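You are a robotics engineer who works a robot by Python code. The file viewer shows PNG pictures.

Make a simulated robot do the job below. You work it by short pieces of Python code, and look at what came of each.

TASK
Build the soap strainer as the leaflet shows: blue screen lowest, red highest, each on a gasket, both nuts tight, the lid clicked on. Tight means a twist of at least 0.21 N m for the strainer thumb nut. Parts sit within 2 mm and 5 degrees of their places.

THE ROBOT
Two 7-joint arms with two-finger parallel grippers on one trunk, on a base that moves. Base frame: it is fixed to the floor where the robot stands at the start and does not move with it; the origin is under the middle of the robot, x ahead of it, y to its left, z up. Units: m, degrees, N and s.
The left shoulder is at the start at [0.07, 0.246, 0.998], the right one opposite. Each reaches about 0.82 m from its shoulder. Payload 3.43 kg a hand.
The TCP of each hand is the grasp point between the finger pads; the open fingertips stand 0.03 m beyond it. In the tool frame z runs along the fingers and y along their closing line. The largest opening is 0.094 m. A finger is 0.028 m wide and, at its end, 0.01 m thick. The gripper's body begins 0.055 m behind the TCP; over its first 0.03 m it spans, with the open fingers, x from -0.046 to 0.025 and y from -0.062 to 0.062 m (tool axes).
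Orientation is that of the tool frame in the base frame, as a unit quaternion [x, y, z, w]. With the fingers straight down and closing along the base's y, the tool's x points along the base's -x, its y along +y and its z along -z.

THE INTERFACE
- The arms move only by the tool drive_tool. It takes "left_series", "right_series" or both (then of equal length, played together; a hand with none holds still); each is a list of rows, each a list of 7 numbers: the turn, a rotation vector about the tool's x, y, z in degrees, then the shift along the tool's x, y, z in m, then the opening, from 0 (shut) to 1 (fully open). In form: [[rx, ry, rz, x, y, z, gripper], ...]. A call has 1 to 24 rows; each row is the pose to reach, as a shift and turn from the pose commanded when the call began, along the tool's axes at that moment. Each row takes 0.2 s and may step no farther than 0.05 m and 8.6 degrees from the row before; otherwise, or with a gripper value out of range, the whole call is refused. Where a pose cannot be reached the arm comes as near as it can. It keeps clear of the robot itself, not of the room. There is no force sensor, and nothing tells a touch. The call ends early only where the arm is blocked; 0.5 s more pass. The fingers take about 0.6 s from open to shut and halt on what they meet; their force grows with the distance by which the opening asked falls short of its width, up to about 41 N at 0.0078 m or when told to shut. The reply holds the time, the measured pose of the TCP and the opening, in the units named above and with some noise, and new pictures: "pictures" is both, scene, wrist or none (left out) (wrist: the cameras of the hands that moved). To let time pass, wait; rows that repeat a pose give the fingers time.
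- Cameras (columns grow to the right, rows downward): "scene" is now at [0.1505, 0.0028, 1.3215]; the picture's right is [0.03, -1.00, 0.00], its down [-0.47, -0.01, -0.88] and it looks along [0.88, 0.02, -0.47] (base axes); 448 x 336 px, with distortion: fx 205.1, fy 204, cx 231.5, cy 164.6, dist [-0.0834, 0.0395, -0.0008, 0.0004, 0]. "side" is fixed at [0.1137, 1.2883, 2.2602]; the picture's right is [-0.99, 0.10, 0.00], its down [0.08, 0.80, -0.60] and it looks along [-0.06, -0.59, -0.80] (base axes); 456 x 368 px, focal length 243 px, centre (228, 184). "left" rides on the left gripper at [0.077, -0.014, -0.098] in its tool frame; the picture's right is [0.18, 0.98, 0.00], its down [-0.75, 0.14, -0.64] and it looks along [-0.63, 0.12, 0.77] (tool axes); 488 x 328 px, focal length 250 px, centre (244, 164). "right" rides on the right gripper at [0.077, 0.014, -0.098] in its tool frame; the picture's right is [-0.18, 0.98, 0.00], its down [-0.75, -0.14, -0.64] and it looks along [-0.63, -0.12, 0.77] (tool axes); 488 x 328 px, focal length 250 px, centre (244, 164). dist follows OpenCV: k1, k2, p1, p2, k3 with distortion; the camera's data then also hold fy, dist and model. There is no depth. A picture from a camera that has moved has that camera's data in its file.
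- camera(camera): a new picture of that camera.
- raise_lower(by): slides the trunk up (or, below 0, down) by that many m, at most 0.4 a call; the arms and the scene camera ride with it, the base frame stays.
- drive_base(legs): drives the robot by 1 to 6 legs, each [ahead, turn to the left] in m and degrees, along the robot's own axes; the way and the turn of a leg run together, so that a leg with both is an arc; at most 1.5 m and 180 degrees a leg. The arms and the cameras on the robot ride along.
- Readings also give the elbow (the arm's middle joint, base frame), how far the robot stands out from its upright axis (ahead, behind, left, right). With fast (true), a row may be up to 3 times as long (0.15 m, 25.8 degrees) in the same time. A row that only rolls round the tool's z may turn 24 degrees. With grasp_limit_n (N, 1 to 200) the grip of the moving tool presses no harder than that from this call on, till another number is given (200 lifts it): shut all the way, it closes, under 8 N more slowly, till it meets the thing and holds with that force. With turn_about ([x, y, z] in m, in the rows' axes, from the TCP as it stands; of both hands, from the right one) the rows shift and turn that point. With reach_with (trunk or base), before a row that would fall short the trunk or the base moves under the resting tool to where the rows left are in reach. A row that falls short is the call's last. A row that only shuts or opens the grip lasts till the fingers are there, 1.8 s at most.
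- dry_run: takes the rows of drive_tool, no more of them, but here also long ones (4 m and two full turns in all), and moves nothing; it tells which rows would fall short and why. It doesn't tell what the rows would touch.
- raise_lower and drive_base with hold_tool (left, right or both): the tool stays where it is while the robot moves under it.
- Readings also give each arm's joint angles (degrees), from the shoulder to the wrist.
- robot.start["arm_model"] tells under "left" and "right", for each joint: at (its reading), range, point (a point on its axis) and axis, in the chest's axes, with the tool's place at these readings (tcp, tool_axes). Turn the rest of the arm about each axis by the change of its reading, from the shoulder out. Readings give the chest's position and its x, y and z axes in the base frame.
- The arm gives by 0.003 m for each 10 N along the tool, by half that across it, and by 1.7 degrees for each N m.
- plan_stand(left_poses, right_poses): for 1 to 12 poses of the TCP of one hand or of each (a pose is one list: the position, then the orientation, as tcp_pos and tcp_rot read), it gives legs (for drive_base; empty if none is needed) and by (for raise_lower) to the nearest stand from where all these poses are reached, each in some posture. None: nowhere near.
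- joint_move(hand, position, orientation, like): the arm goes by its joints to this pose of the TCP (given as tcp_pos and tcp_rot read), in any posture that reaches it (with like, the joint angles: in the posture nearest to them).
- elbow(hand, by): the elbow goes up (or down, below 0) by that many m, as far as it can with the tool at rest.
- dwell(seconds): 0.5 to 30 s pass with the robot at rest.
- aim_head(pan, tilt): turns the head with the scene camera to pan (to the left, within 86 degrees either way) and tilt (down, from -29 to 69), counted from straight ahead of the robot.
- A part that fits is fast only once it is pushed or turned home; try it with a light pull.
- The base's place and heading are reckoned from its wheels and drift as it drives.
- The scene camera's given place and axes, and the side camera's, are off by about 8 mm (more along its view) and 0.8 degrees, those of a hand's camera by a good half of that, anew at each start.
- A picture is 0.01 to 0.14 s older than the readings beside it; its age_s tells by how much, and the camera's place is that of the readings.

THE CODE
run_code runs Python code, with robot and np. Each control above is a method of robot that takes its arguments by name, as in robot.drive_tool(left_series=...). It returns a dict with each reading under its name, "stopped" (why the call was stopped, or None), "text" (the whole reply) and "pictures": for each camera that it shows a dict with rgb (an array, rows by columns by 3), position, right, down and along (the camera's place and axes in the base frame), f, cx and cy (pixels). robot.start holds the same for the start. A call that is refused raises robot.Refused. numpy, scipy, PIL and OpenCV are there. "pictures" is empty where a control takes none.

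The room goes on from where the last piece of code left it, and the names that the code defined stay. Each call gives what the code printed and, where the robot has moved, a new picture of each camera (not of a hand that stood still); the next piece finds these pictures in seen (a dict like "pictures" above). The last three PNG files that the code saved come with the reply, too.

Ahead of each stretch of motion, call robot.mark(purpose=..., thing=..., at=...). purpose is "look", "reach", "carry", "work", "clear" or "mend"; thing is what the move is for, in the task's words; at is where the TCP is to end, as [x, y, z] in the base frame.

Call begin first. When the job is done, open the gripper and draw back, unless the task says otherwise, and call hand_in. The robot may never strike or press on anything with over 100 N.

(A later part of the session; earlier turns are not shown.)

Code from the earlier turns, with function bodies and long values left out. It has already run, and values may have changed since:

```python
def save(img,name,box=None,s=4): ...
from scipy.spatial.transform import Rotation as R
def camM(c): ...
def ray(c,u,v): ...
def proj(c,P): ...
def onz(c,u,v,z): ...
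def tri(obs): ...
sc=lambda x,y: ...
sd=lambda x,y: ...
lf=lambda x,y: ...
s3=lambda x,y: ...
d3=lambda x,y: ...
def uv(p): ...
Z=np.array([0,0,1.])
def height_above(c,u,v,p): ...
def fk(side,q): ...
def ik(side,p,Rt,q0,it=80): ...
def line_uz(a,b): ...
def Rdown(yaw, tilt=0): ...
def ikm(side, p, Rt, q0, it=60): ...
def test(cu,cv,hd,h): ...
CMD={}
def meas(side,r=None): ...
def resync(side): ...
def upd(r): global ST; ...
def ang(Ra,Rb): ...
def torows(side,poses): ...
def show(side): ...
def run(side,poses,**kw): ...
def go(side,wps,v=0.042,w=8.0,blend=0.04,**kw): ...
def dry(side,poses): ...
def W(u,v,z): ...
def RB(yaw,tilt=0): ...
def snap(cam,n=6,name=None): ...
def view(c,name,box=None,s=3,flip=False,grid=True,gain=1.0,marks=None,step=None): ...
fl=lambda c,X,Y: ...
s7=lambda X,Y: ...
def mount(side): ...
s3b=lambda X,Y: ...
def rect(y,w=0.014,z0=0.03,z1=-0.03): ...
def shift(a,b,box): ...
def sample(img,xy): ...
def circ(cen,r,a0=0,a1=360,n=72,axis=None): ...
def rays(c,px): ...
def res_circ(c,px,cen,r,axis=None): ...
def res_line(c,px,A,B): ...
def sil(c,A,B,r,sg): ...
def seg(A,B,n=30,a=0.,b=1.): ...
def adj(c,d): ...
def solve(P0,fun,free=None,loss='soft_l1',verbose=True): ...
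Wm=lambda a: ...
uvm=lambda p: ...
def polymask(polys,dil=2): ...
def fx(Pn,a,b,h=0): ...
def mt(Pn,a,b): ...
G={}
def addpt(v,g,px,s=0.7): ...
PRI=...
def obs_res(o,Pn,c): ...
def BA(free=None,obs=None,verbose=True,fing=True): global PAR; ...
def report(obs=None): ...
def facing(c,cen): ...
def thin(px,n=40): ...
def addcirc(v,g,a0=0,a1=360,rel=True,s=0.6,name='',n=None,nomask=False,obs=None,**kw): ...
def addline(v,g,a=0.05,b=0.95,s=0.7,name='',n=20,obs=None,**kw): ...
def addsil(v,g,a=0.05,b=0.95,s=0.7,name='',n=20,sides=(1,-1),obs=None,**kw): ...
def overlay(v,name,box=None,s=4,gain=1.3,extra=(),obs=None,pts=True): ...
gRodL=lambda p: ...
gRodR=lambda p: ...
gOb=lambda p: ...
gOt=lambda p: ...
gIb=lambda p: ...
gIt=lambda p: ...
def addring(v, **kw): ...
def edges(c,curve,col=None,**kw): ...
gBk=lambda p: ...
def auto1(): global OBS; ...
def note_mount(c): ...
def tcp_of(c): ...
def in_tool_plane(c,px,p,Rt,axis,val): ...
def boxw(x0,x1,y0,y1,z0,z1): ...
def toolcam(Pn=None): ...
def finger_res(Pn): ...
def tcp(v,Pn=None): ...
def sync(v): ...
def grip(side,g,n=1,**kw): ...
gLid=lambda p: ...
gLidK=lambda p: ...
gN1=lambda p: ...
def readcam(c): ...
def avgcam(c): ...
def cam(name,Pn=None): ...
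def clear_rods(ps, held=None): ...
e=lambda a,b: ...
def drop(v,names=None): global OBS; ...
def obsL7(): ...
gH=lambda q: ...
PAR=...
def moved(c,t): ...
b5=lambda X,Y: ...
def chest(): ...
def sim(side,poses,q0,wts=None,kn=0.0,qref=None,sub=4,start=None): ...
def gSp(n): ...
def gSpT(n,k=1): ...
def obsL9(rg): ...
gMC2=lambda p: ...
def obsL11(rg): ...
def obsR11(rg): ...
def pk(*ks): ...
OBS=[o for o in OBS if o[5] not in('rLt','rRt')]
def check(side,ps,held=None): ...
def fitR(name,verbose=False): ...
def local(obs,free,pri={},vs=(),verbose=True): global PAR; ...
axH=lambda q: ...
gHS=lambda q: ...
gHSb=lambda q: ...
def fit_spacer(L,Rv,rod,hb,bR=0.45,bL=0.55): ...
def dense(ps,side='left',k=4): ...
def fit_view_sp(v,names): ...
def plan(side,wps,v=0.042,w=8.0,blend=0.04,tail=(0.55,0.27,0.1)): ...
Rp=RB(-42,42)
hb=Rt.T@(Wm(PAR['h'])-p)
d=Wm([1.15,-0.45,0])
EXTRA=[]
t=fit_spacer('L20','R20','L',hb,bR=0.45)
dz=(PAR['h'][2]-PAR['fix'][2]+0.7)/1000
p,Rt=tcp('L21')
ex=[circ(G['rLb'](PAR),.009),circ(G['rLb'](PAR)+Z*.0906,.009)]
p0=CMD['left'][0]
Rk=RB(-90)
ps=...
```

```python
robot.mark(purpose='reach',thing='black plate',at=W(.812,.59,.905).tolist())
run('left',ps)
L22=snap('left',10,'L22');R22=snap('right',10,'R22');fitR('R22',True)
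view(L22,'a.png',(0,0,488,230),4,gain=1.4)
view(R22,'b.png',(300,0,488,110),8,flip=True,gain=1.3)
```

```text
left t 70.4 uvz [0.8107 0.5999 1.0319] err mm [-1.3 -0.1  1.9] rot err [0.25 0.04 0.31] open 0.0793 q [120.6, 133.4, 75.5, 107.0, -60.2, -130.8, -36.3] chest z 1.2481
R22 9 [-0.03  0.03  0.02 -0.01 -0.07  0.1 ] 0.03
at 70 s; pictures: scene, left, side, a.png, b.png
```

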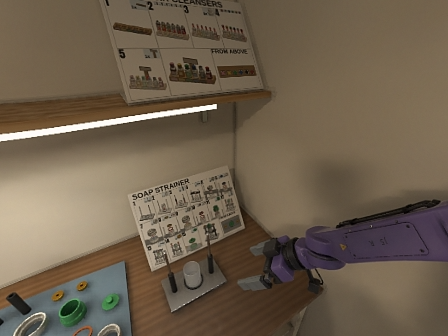

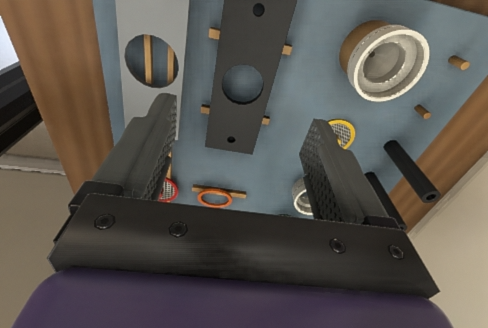

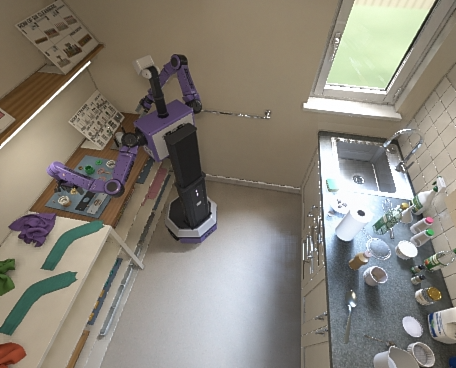

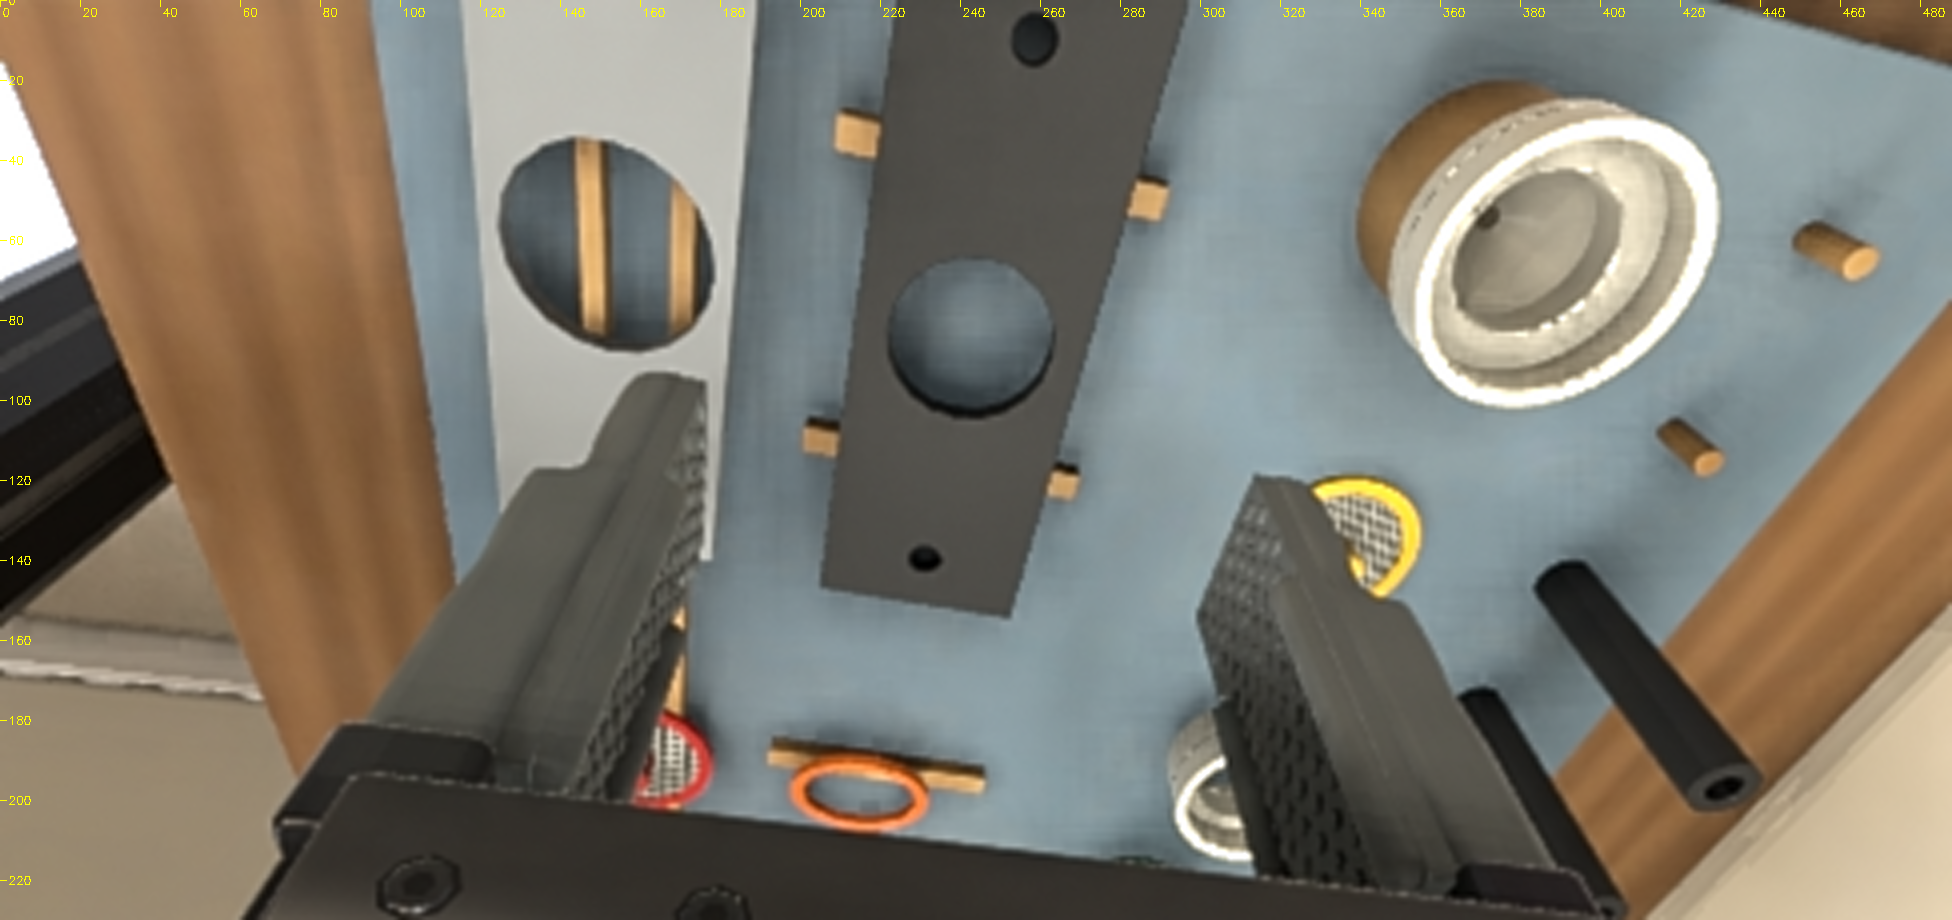

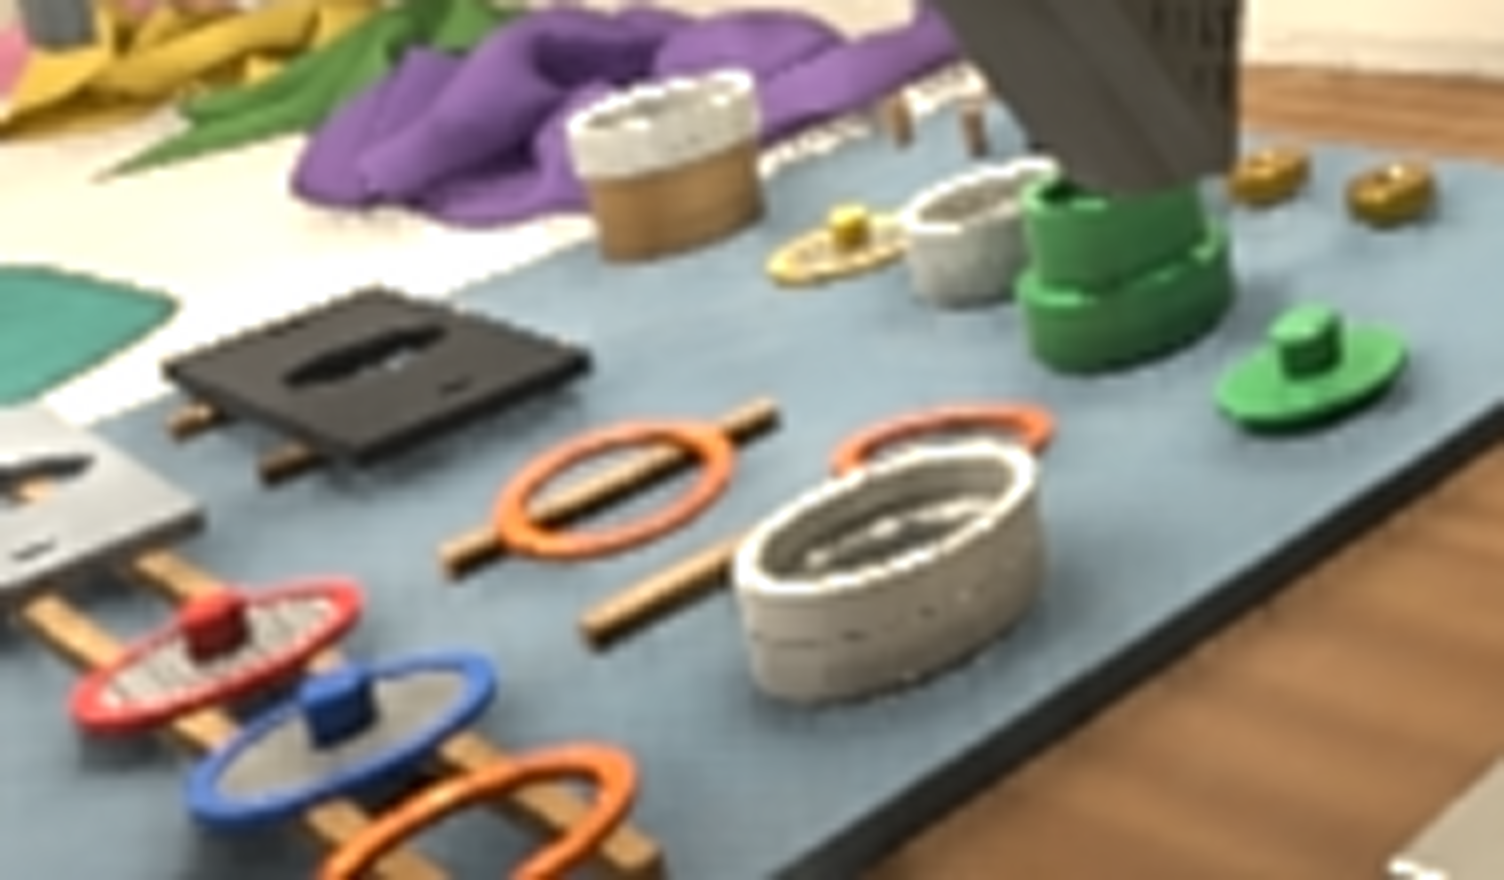

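```python
def pl(q,n,a,b,h=0):
    x=q[n];Rm=R.from_euler('xyz',[x[4],x[5],x[3]],degrees=True).as_matrix() if len(x)>4 else R.from_euler('z',x[3],degrees=True).as_matrix()
    return Wm(np.array(x[:3])+Rm@[a,b,h])
def plax(q,n): return pl(q,n,0,0,1000)-pl(q,n,0,0,0)
c=cam('L22')
print([uvm(onz(c,x,y,0.886)).round(1) for x,y in[(258.8,10),(231.3,139.4),(242.8,84),(205.4,146.4),(252.3,154.4)]])
h1=uvm(onz(c,258.8,10,.886));h2=uvm(onz(c,231.3,139.4,.886))
PAR['kp']=np.array([*((h1+h2)/2),np.degrees(np.arctan2(-(h1-h2)[0],(h1-h2)[1]))]);PAR['kd']=np.array([31,86,21.5,4.7,6.]);PRI['kd']=(PAR['kd'].copy(),np.array([3,3,3,1,2.]))
def plate_geo(n,d):
    return dict(hL=lambda q:(pl(q,n,0,q['fdim'][0]),q[d][3]/1000,plax(q,n)),hR=lambda q:(pl(q,n,0,-q['fdim'][0]),q[d][3]/1000,plax(q,n)),hC=lambda q:(pl(q,n,0,0),q[d][2]/1000,plax(q,n)),
     hCb=lambda q:(pl(q,n,0,0,-q[d][4]),q[d][2]/1000,plax(q,n)),
     eF=lambda q:(pl(q,n,-q[d][0],q[d][1]),pl(q,n,-q[d][0],-q[d][1])),eB=lambda q:(pl(q,n,q[d][0],q[d][1]),pl(q,n,q[d][0],-q[d][1])),eR=lambda q:(pl(q,n,-q[d][0],-q[d][1]),pl(q,n,q[d][0],-q[d][1])))
KG=plate_geo('kp','kd')
def obsL22(rg):
    drop('L22')
    for k in('hL','hR'): addcirc('L22',KG[k],rng=min(rg,2.5),col=(.6,.6,.6),mask=None,name=k,n=24)
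    addcirc('L22',KG['hC'],-70,70,rng=rg,mask=None,name='hC');addcirc('L22',KG['hC'],120,240,rng=min(rg,2),col=(.6,.6,.6),mask=None,name='hC');addcirc('L22',KG['hCb'],140,220,rng=min(rg,2),col=(-.6,-.6,-.6),mask=None,name='hCb')
    for k in('eF','eB','eR'): addline('L22',KG[k],0.08,0.95,rng=rg,mask=None,name=k,n=24)
    addsil('L22',gSp('sp3'),0.1,0.9,rng=rg,mask=None,name='sp3',n=14)
    addcirc('L22',gSpT('sp3'),110,250,rng=rg,mask=None,col=(.6,.6,.6),name='sp3t',n=10)
    addline('L22',lambda p:(mt(p,-60,p['matw'][0]),mt(p,-25,p['matw'][0])),rng=rg,name='matleft',mask=None,n=8)
for rg in(4,2):
    obsL22(rg);BA(free=['kp','kd','dL22','sp3'],obs=[o for o in OBS if o[0] in('L22','L9')],fing=False,verbose=rg<3)
report([o for o in OBS if o[0]=='L22'])
PAR['cup']=np.array([*uvm(onz(cam('L22'),391.7,65.5,0.925)),32,28.]);print(PAR['cup'])
gCo=lambda q:(Wm(q['cup'][:3]),q['cup'][3]/1000);gCi=lambda q:(Wm(q['cup'][:3]),q['cup'][4]/1000)
overlay('L22','a.png',(180,0,488,210),5,extra=[circ(*gCo(PAR)),circ(*gCi(PAR))])
overlay('L12','b.png',(180,0,488,110),4,extra=[circ(*gCo(PAR)),circ(*gCi(PAR))],gain=1)
overlay('L17','c.png',(300,0,488,130),5,extra=[circ(*gCo(PAR)),circ(*gCi(PAR))],gain=1)
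```

```text
[array([815.8, 647.7, 886. ]), array([813.8, 512.2, 886. ]), array([814.6, 581.4, 886. ]), array([784.5, 496.2, 886. ]), array([843.2, 494.8, 886. ])]
n 379 rms 0.34 med 0.17
  sp3 [1019.76  529.78] +- [0.23 0.12]
  kp [814.26 579.27 884.58  -0.8 ] +- [0.51 0.54 0.83 0.13]
  kd [30.06 84.81 21.04  4.92  6.47] +- [0.12 0.33 0.12 0.09 0.6 ]
  dL22 [-0.14 -0.69  1.37  0.02 -0.09 -0.04] +- [0.48 0.56 0.75 0.08 0.1  0.1 ]
L22 circ hL (24, np.float64(-0.14), np.float64(0.07)) | L22 circ hR (24, np.float64(0.25), np.float64(0.1)) | L22 circ hC (17, np.float64(0.05), np.float64(0.26)) | L22 circ hC (15, np.float64(-0.07), np.float64(0.12)) | L22 circ hCb (10, np.float64(0.01), np.float64(0.14)) | L22 line eF (23, np.float64(0.01), np.float64(0.13)) | L22 line eB (24, np.float64(0.01), np.float64(0.19)) | L22 line eR (24, np.float64(-0.0), np.float64(0.12)) | L22 sil sp3 (14, np.float64(-0.14), np.float64(0.05)) | L22 sil sp3 (14, np.float64(0.23), np.float64(0.05)) | L22 circ sp3t (6, np.float64(-0.38), np.float64(0.61)) | L22 line matleft (3, np.float64(-0.3), np.float64(0.03)) | [927.1817 635.2157 925.      32.      28.    ]
at 70 s; pictures: a.png, b.png, c.png
```

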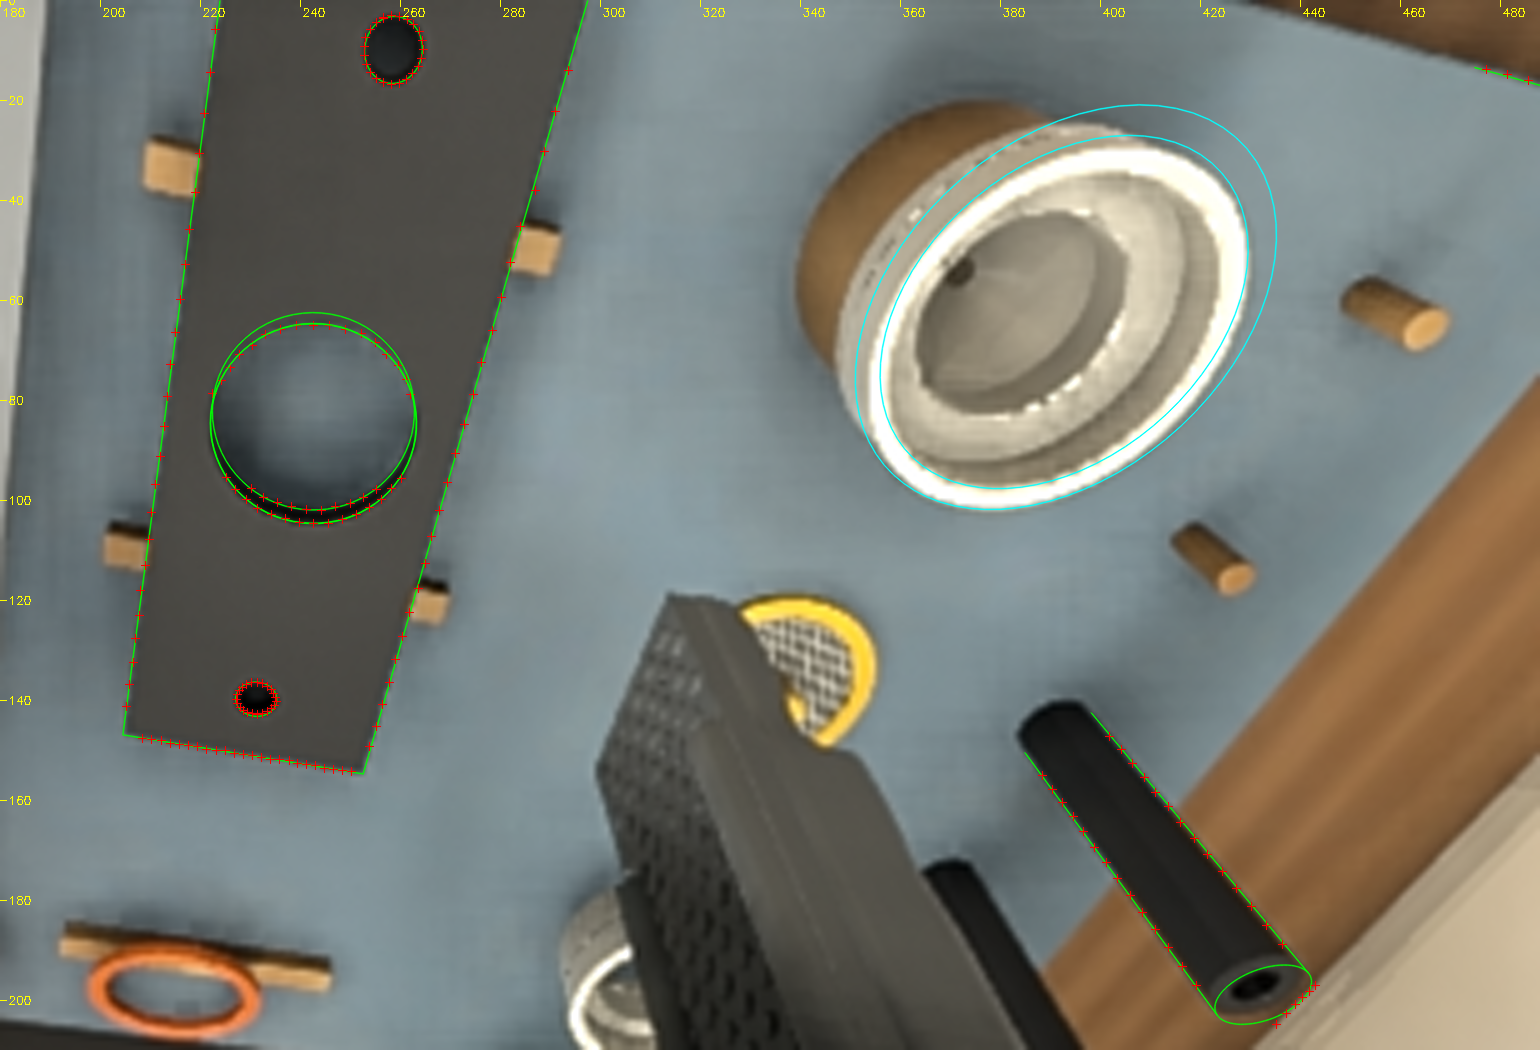

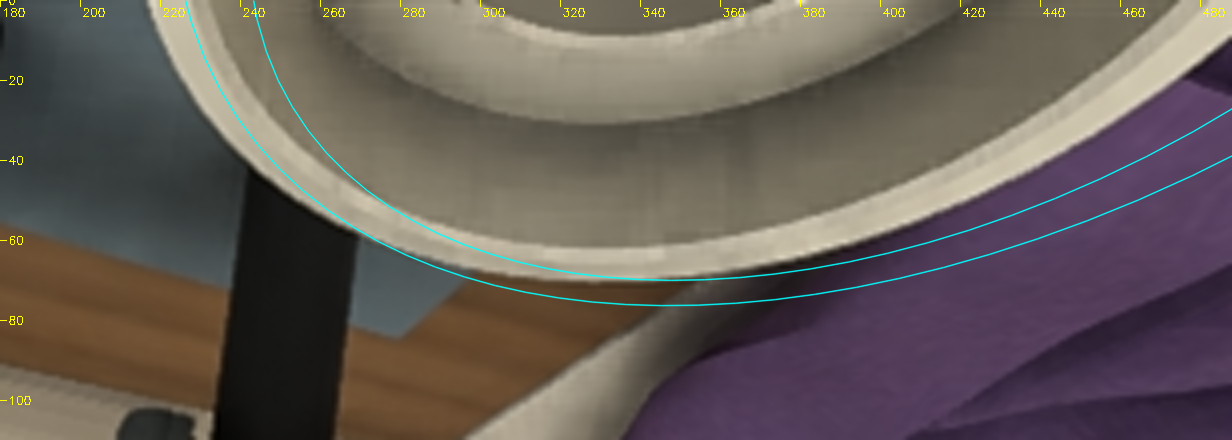

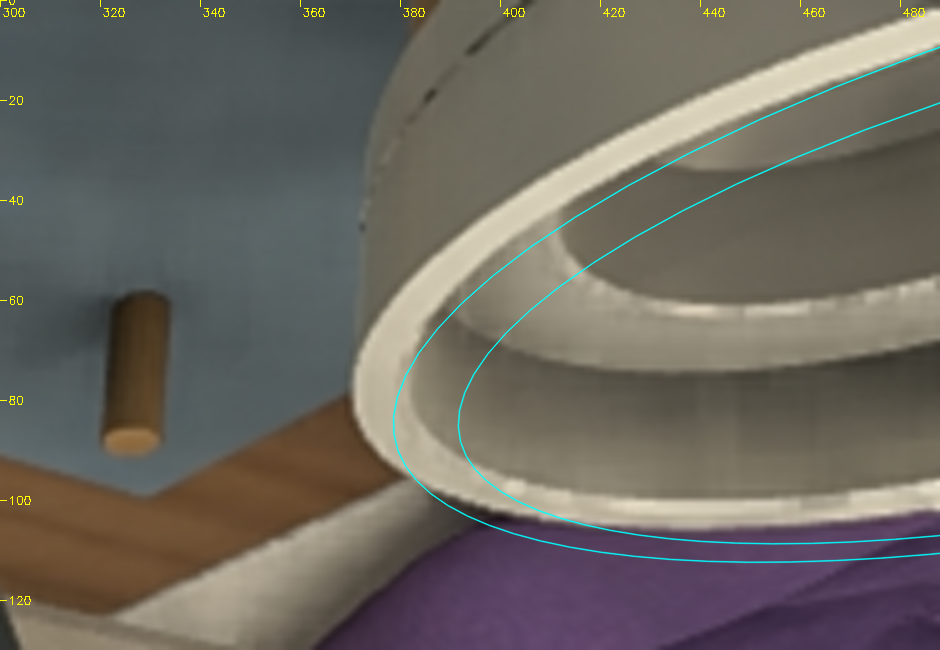

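```python
c=cam('L22');print('grey edge',[uvm(onz(c,x,y,0.8846)).round(1) for x,y in[(189,2),(178,139.5),(115.5,2),(124.5,125),(152,61)]])
sync('L22')
Rk=RB(-90+PAR['kp'][3]);pg=pl(PAR,'kp',0,12,20.5)
go('left',[(pg+Z*0.04,Rk,0.8),(pg,Rk,0.8,0.016)],v=0.035,blend=0.02)
L23=snap('left',6,'L23')
def obs_plate(v,KG,rg,obs,keys=('hL','hC','eF','eB'),a=0.08,b=0.45,mask=None):
    if 'hL' in keys: addcirc(v,KG['hL'],rng=rg,mask=mask,name='hL',n=24,obs=obs)
    if 'hR' in keys: addcirc(v,KG['hR'],rng=rg,mask=mask,name='hR',n=24,obs=obs)
    if 'hC' in keys: addcirc(v,KG['hC'],-80,80,rng=rg,mask=mask,name='hC',obs=obs);addcirc(v,KG['hC'],110,250,rng=rg,mask=mask,name='hC',obs=obs)
    for k in('eF','eB'):
        if k in keys: addline(v,KG[k],a,b,rng=rg,mask=mask,name=k,n=20,obs=obs)
for rg in(5,2):
    t=[];obs_plate('L23',KG,rg,t,b=0.33);local(t,[],vs=['L23'],verbose=rg<3)
report(t);p,Rt=tcp('L23');print('\nerr',uvm(p-pg),np.degrees(R.from_matrix(Rt@Rk.T).as_rotvec()))
overlay('L23','a.png',(60,0,420,230),4,obs=t)
```

```text
grey edge [array([756.6, 641.9, 884.6]), array([751. , 500. , 884.6]), array([696.3, 630.3, 884.6]), array([690.8, 508.7, 884.6]), array([724.3, 587. , 884.6])]
L22 tcp [ 810.2  601.2 1031.1] -cmd [-1.8  1.2  1.1] [0.27 0.02 0.25] -read [-0.5  1.3 -0.8]
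left t 72.6 uvz [0.8136 0.5891 0.9056] err mm [-0.8 -2.2  0.5] rot err [-0.44 -0.18  0.12] open 0.0763 q [123.5, 135.2, 55.8, 101.2, -81.7, -103.5, -52.7] chest z 1.2486
n 106 rms 0.7 med 0.41
  dL23 [-0.14 -1.77  0.89  0.11 -0.04  0.05] +- [0.22 0.36 0.18 0.14 0.09 0.09]
L23 circ hL (24, np.float64(-0.48), np.float64(0.2)) | L23 circ hC (20, np.float64(-0.16), np.float64(0.43)) | L23 circ hC (17, np.float64(-0.21), np.float64(0.14)) | L23 line eF (19, np.float64(-0.12), np.float64(0.23)) | L23 line eB (20, np.float64(0.08), np.float64(0.22)) | 
err [-0.6002 -0.4133 -0.5092] [-0.2484 -0.1966  0.0024]
at 73 s; pictures: scene, left, side, a.png
```

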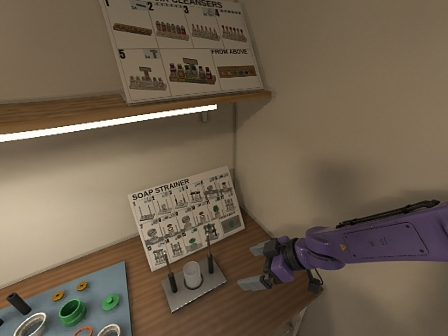

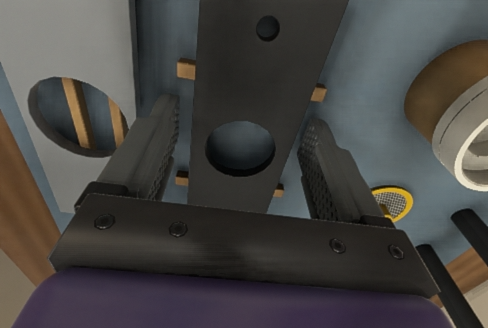

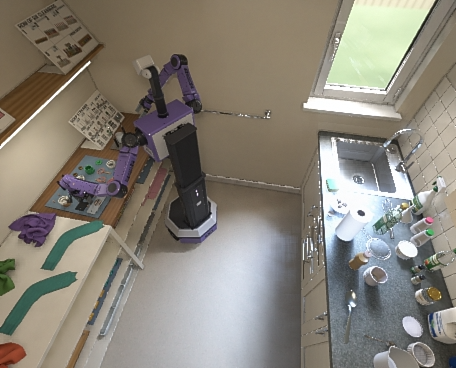

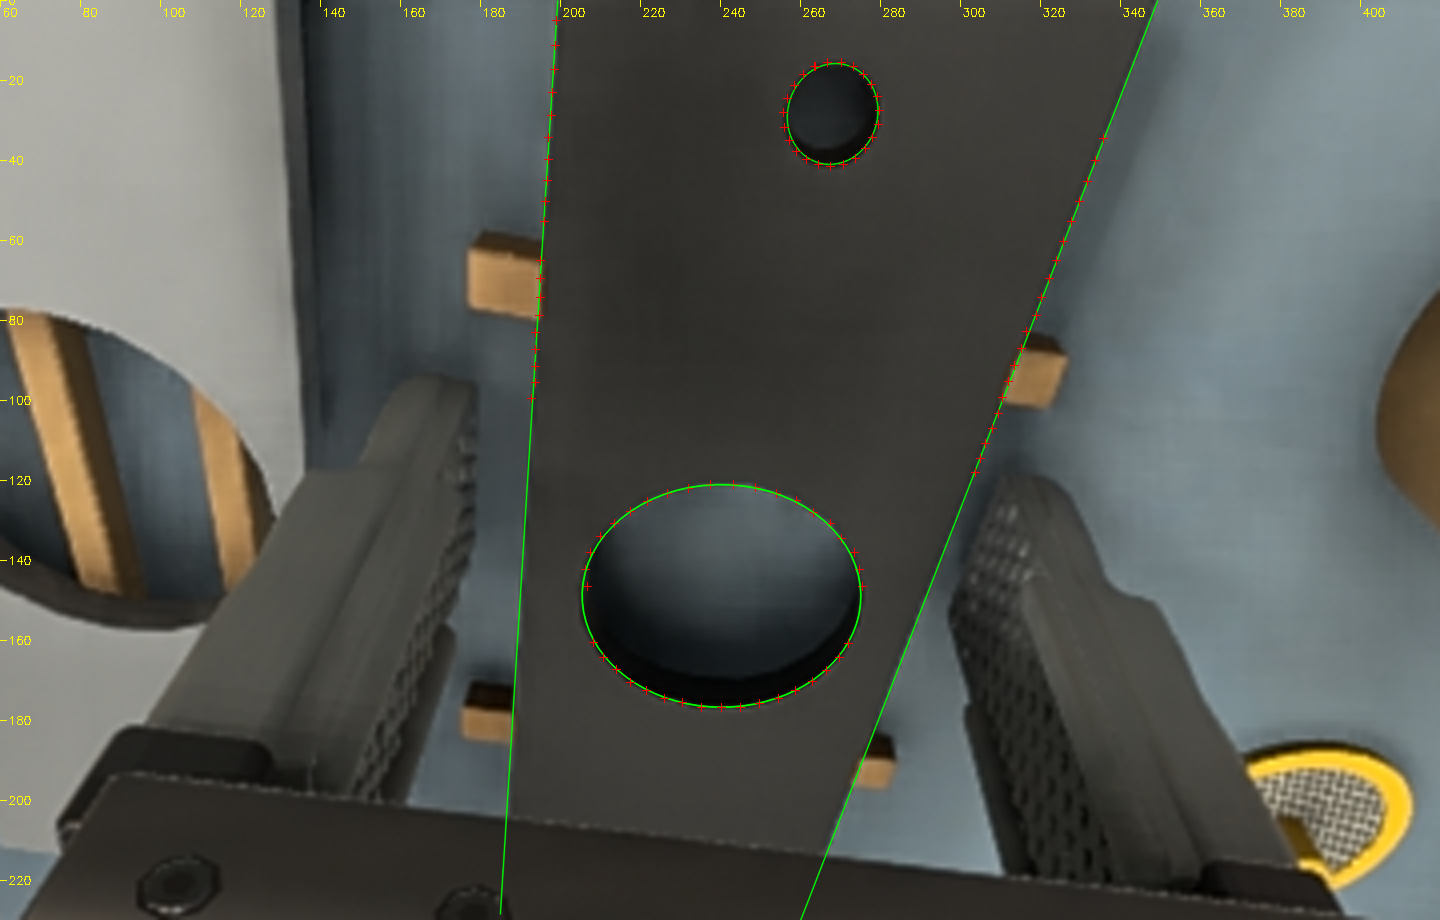

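```python
OBS+=t
grip('left',0.0,grasp_limit_n=40)
L24=snap('left',6,'L24')
p0=CMD['left'][0]
Rf=RB(-90+PAR['fix'][3]);hov=fx(PAR,0,12,PAR['rodh']+5+6+20.5)
ps=plan('left',[(p0+Z*0.10,Rk,None,0.028),(W(.84,.33,1.135),RB(-89)),(hov+Z*0.022,Rf),(hov,Rf,None,0.014)],blend=[0.06,0.1,0.015],v=0.042)
check('left',ps,30)
view(L24,'a.png',(60,0,420,230),3,gain=1.3)
```

```text
left t 73.5 uvz [0.8141 0.589  0.9056] err mm [-0.4 -2.2  0.5] rot err [-0.19 -0.13  0.12] open 0.0593 q [123.3, 134.8, 55.7, 101.0, -81.6, -103.6, -52.5] chest z 1.2486
elbow low [ 480.  599. 1137.] elbow end [ 776.  328. 1280.] q end [  97.   37.   88.   86.  -47. -114.   31.] rods (np.float64(33.6), 16, 'L', 5)
22 rows; every row is in reach
at 74 s; pictures: scene, left, side, a.png
```

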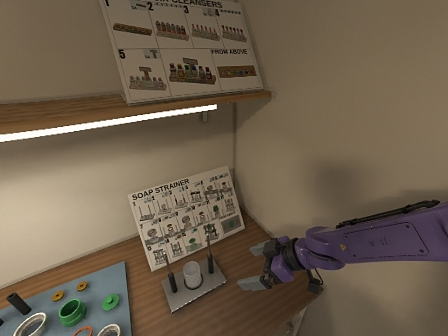

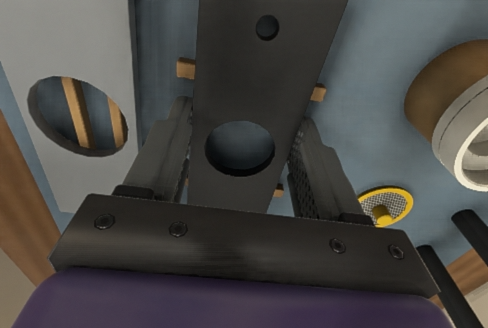

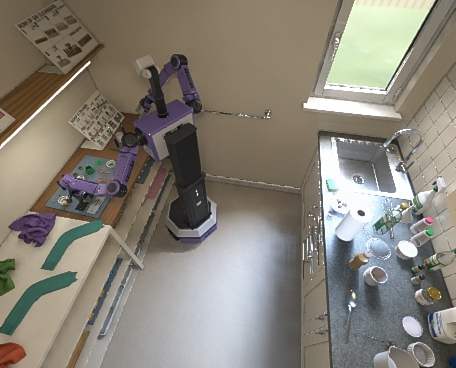

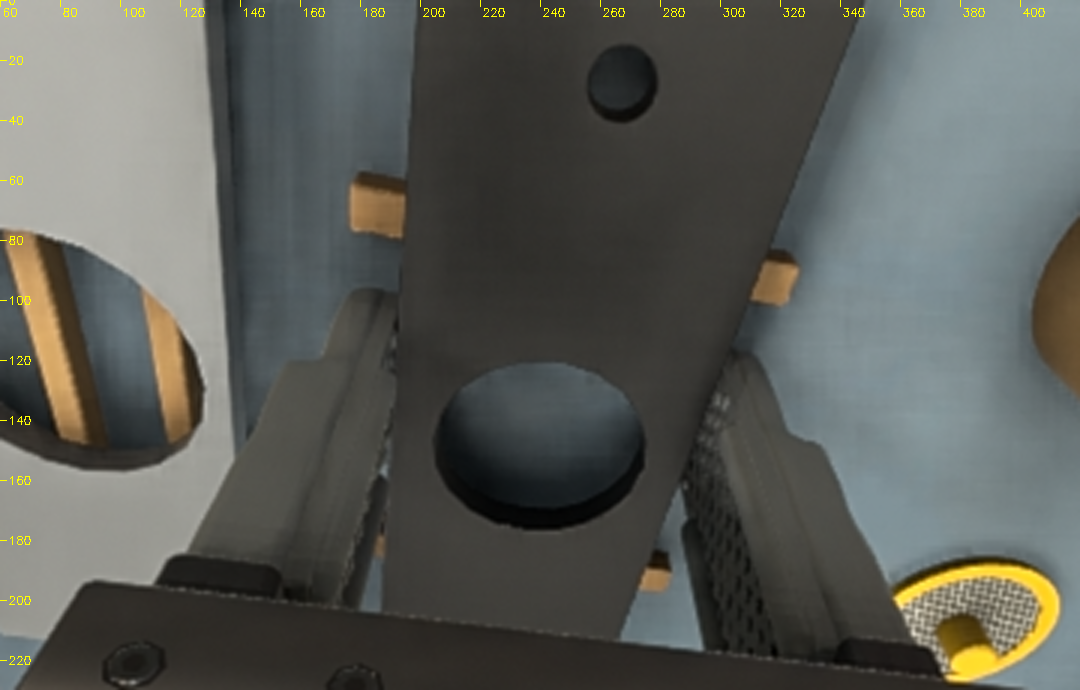

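```python
robot.mark(purpose='carry',thing='black plate',at=fx(PAR,0,12,90.6+6+20.5).tolist())
run('left',ps)
L25=snap('left',10,'L25');R25=snap('right',10,'R25');fitR('R25',True)
p,Rt=tcp('L25')
def inhand_plate(n,vfrom,vto,n2):
    p1,R1_=tcp(vfrom);p2,R2_=tcp(vto);D=R2_@R1_.T
    c0=p2+D@(pl(PAR,n,0,0)-p1);ex_=uv(D@(pl(PAR,n,1000,0)-pl(PAR,n,0,0)));ey=uv(D@(pl(PAR,n,0,1000)-pl(PAR,n,0,0)))
    eu=R.from_matrix(np.c_[ex_,ey,np.cross(ex_,ey)]).as_euler('xyz',degrees=True);PAR[n2]=np.r_[uvm(c0),eu[2],eu[0],eu[1]]
inhand_plate('kp','L23','L25','hp');print(PAR['hp'])
HG=plate_geo('hp','kd')
def plate_wire(n,d):
    a,b,th_=PAR[d][0],PAR[d][1],PAR[d][4];return [np.array([pl(PAR,n,x,y,h) for x,y in[(-a,-b),(a,-b),(a,b),(-a,b),(-a,-b)]]) for h in(0,-th_)]
ex=plate_wire('hp','kd')+[circ(*HG[k](PAR)[:2]) for k in('hL','hC','hR')]+[circ(G[k](PAR),.00275) for k in('rLt','rRt')]
overlay('L25','a.png',(120,0,420,230),4,gain=1.8,extra=ex)
overlay('R25','b.png',(160,120,340,230),7,gain=1.2,extra=ex[:2])
```

```text
left t 78.3 uvz [0.8598 0.0009 1.1144] err mm [ 0.5 -2.7  4. ] rot err [-0.34 -0.12 -0.05] open 0.0593 q [97.7, 36.9, 88.3, 85.9, -46.7, -113.8, 30.8] chest z 1.2481
R25 10 [-0.24  0.02 -0.27  0.02 -0.12  0.12] 0.05
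[ 861.3824   -8.8109 1095.0412    2.3832   -0.0774    0.1337]
at 78 s; pictures: scene, left, side, a.png, b.png
```

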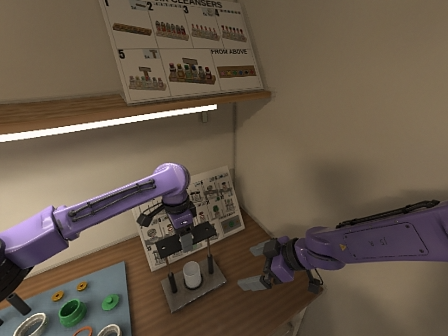

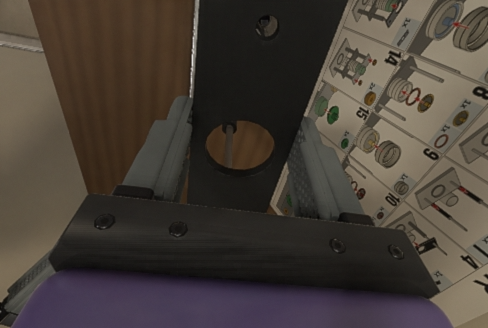

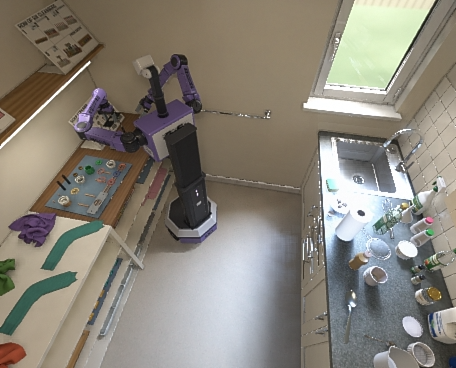

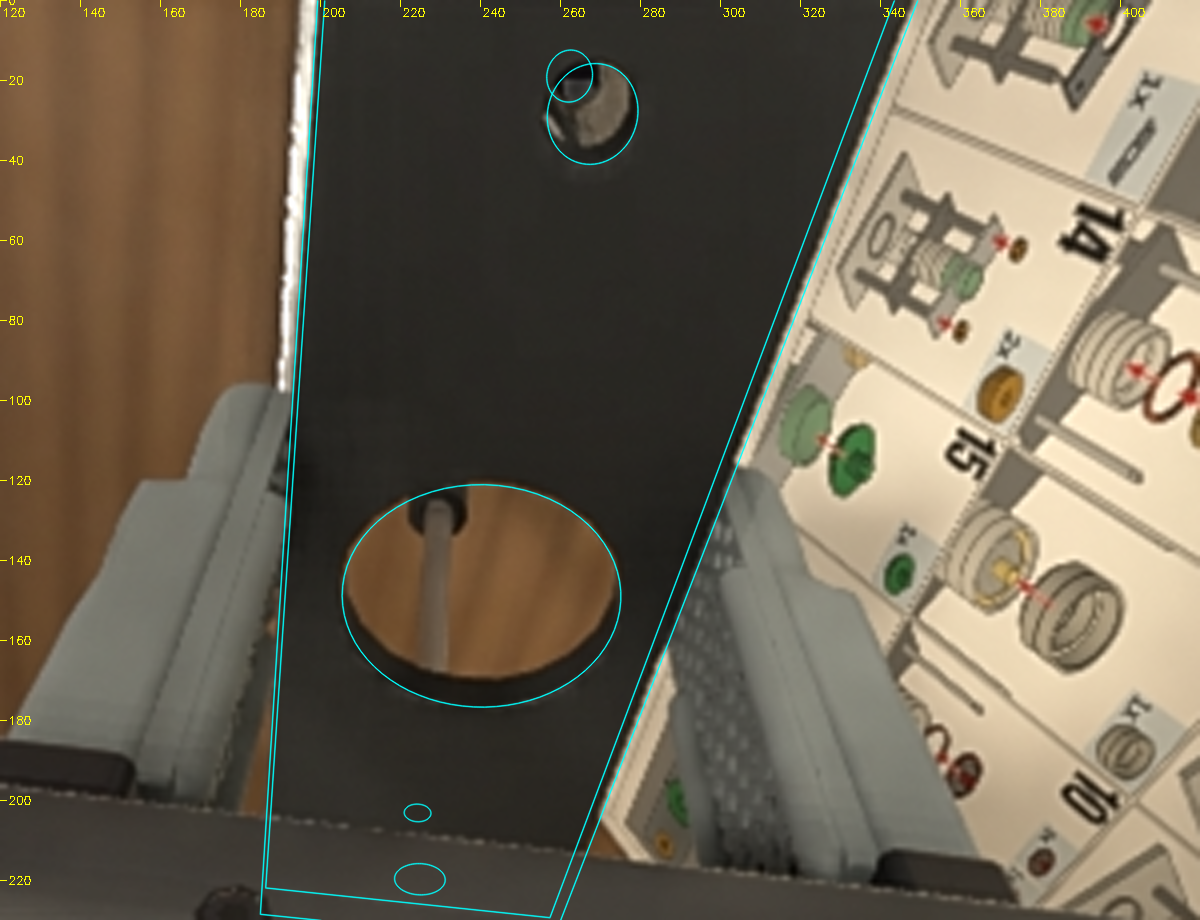

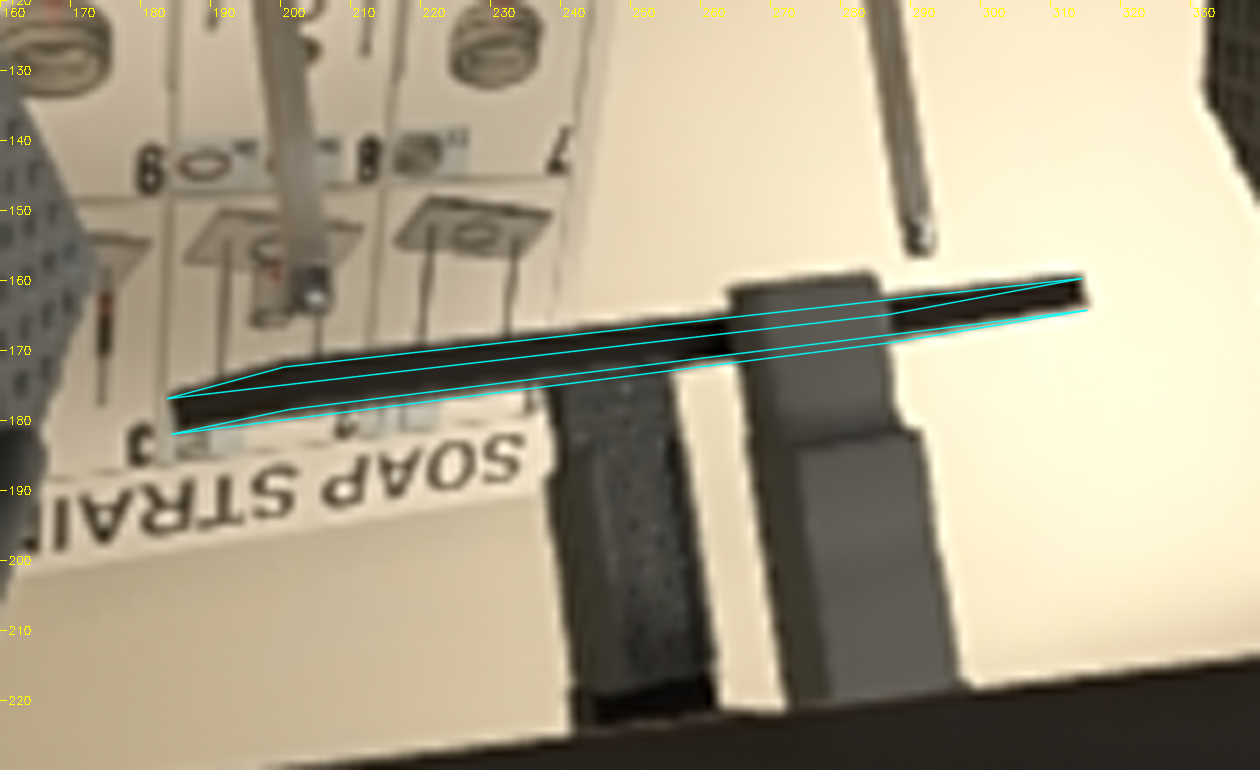

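```python
view(L25,'a.png',(250,8,288,46),24,gain=3,marks=[(proj(cam('L25'),circ(G['rLt'](PAR)-Z*h,r)),(0,255,255)) for h,r in[(0,.00275),(.002,.004)]])
def obs_plate_R(v,n,d,rg,t):
    a=lambda q:q[d][0];b=lambda q:q[d][1];th_=lambda q:q[d][4]
    addline(v,lambda q:(pl(q,n,a(q),-b(q),0),pl(q,n,a(q),-b(q),-th_(q))),0.3,0.7,rng=rg,obs=t,n=4,name='cBR',s=0.5)
    addline(v,lambda q:(pl(q,n,-a(q),b(q),0),pl(q,n,-a(q),b(q),-th_(q))),0.3,0.7,rng=rg,obs=t,n=4,name='cFL',s=0.5)
    addline(v,lambda q:(pl(q,n,-a(q),-b(q),-th_(q)),pl(q,n,-a(q),b(q),-th_(q))),0.03,0.42,rng=rg,obs=t,n=12,name='botF')
    addline(v,lambda q:(pl(q,n,-a(q),-b(q),-th_(q)),pl(q,n,-a(q),b(q),-th_(q))),0.72,0.97,rng=rg,obs=t,n=8,name='botF')
    addline(v,lambda q:(pl(q,n,a(q),-b(q),0),pl(q,n,a(q),b(q),0)),0.03,0.42,rng=rg,obs=t,n=12,name='topB')
hp0=PAR['hp'].copy()
gSpRt=lambda q:(G['rRb'](q)+Z*q['spd'][0]/1000,q['spd'][1]/1000)
for rg in(3,1.8):
    t=[]
    addcirc('L25',HG['hC'],-80,80,rng=rg,mask=None,name='hC',obs=t,col=(-.8,-.5,-.2));addcirc('L25',HG['hCb'],110,250,rng=rg,mask=None,name='hCb',obs=t,col=(-.8,-.5,-.2))
    addline('L25',HG['eB'],0.05,0.33,rng=rg,mask=None,name='eB',obs=t);addline('L25',HG['eF'],0.05,0.33,rng=rg,mask=None,name='eF',obs=t)
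    addsil('L25',gRodR,0.52,0.72,rng=rg,mask=None,obs=t,name='rodR',thr=2,n=14)
    addcirc('L25',gSpRt,100,150,rng=rg,mask=None,obs=t,name='spR',col=(.8,.5,.2));addcirc('L25',gSpRt,210,280,rng=rg,mask=None,obs=t,name='spR',col=(.8,.5,.2))
    obs_plate_R('R25','hp','kd',rg,t)
    local(t,['hp'],{'hp':(hp0,[3,3,3,1,1,1])},vs=['L25'],verbose=rg<2)
report(t)
def plate_off(n):
    oL=uvm(pl(PAR,n,0,PAR['fdim'][0],-6)-G['rLt'](PAR));oR=uvm(pl(PAR,n,0,-PAR['fdim'][0],-6)-G['rRt'](PAR));print('\nhole-tip L',oL.round(2),'R',oR.round(2));return oL,oR
plate_off('hp')
overlay('L25','b.png',(180,0,360,190),5,gain=1.8,obs=t,extra=[circ(*HG['hL'](PAR)[:2]),circ(G['rLt'](PAR),.00275)])
overlay('R25','c.png',(170,140,330,200),8,gain=1.1,obs=t)
```

```text
n 168 rms 0.47 med 0.26
  hp [ 860.94   -8.52 1094.32    2.31   -0.15   -0.41] +- [0.21 0.24 0.17 0.15 0.15 0.28]
  dL25 [-0.11 -0.13 -0.21  0.05 -0.01  0.05] +- [0.35 0.33 0.34 0.08 0.07 0.11]
L25 circ hC (19, np.float64(-0.09), np.float64(0.28)) | L25 circ hCb (17, np.float64(-0.09), np.float64(0.2)) | L25 line eB (20, np.float64(0.09), np.float64(0.09)) | L25 line eF (16, np.float64(0.0), np.float64(0.42)) | L25 sil rodR (14, np.float64(-0.22), np.float64(0.47)) | L25 sil rodR (14, np.float64(-0.19), np.float64(0.44)) | L25 circ spR (8, np.float64(-0.16), np.float64(0.08)) | L25 circ spR (8, np.float64(0.26), np.float64(0.17)) | R25 line cBR (4, np.float64(0.24), np.float64(0.1)) | R25 line cFL (4, np.float64(-0.32), np.float64(0.03)) | R25 line botF (12, np.float64(-0.14), np.float64(0.1)) | R25 line botF (8, np.float64(0.11), np.float64(0.1)) | R25 line topB (12, np.float64(0.12), np.float64(0.15)) | 
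hole-tip L [ 1.34 -0.18  9.23] R [ 0.92 -0.19  9.59]
at 78 s; pictures: a.png, b.png, c.png
```

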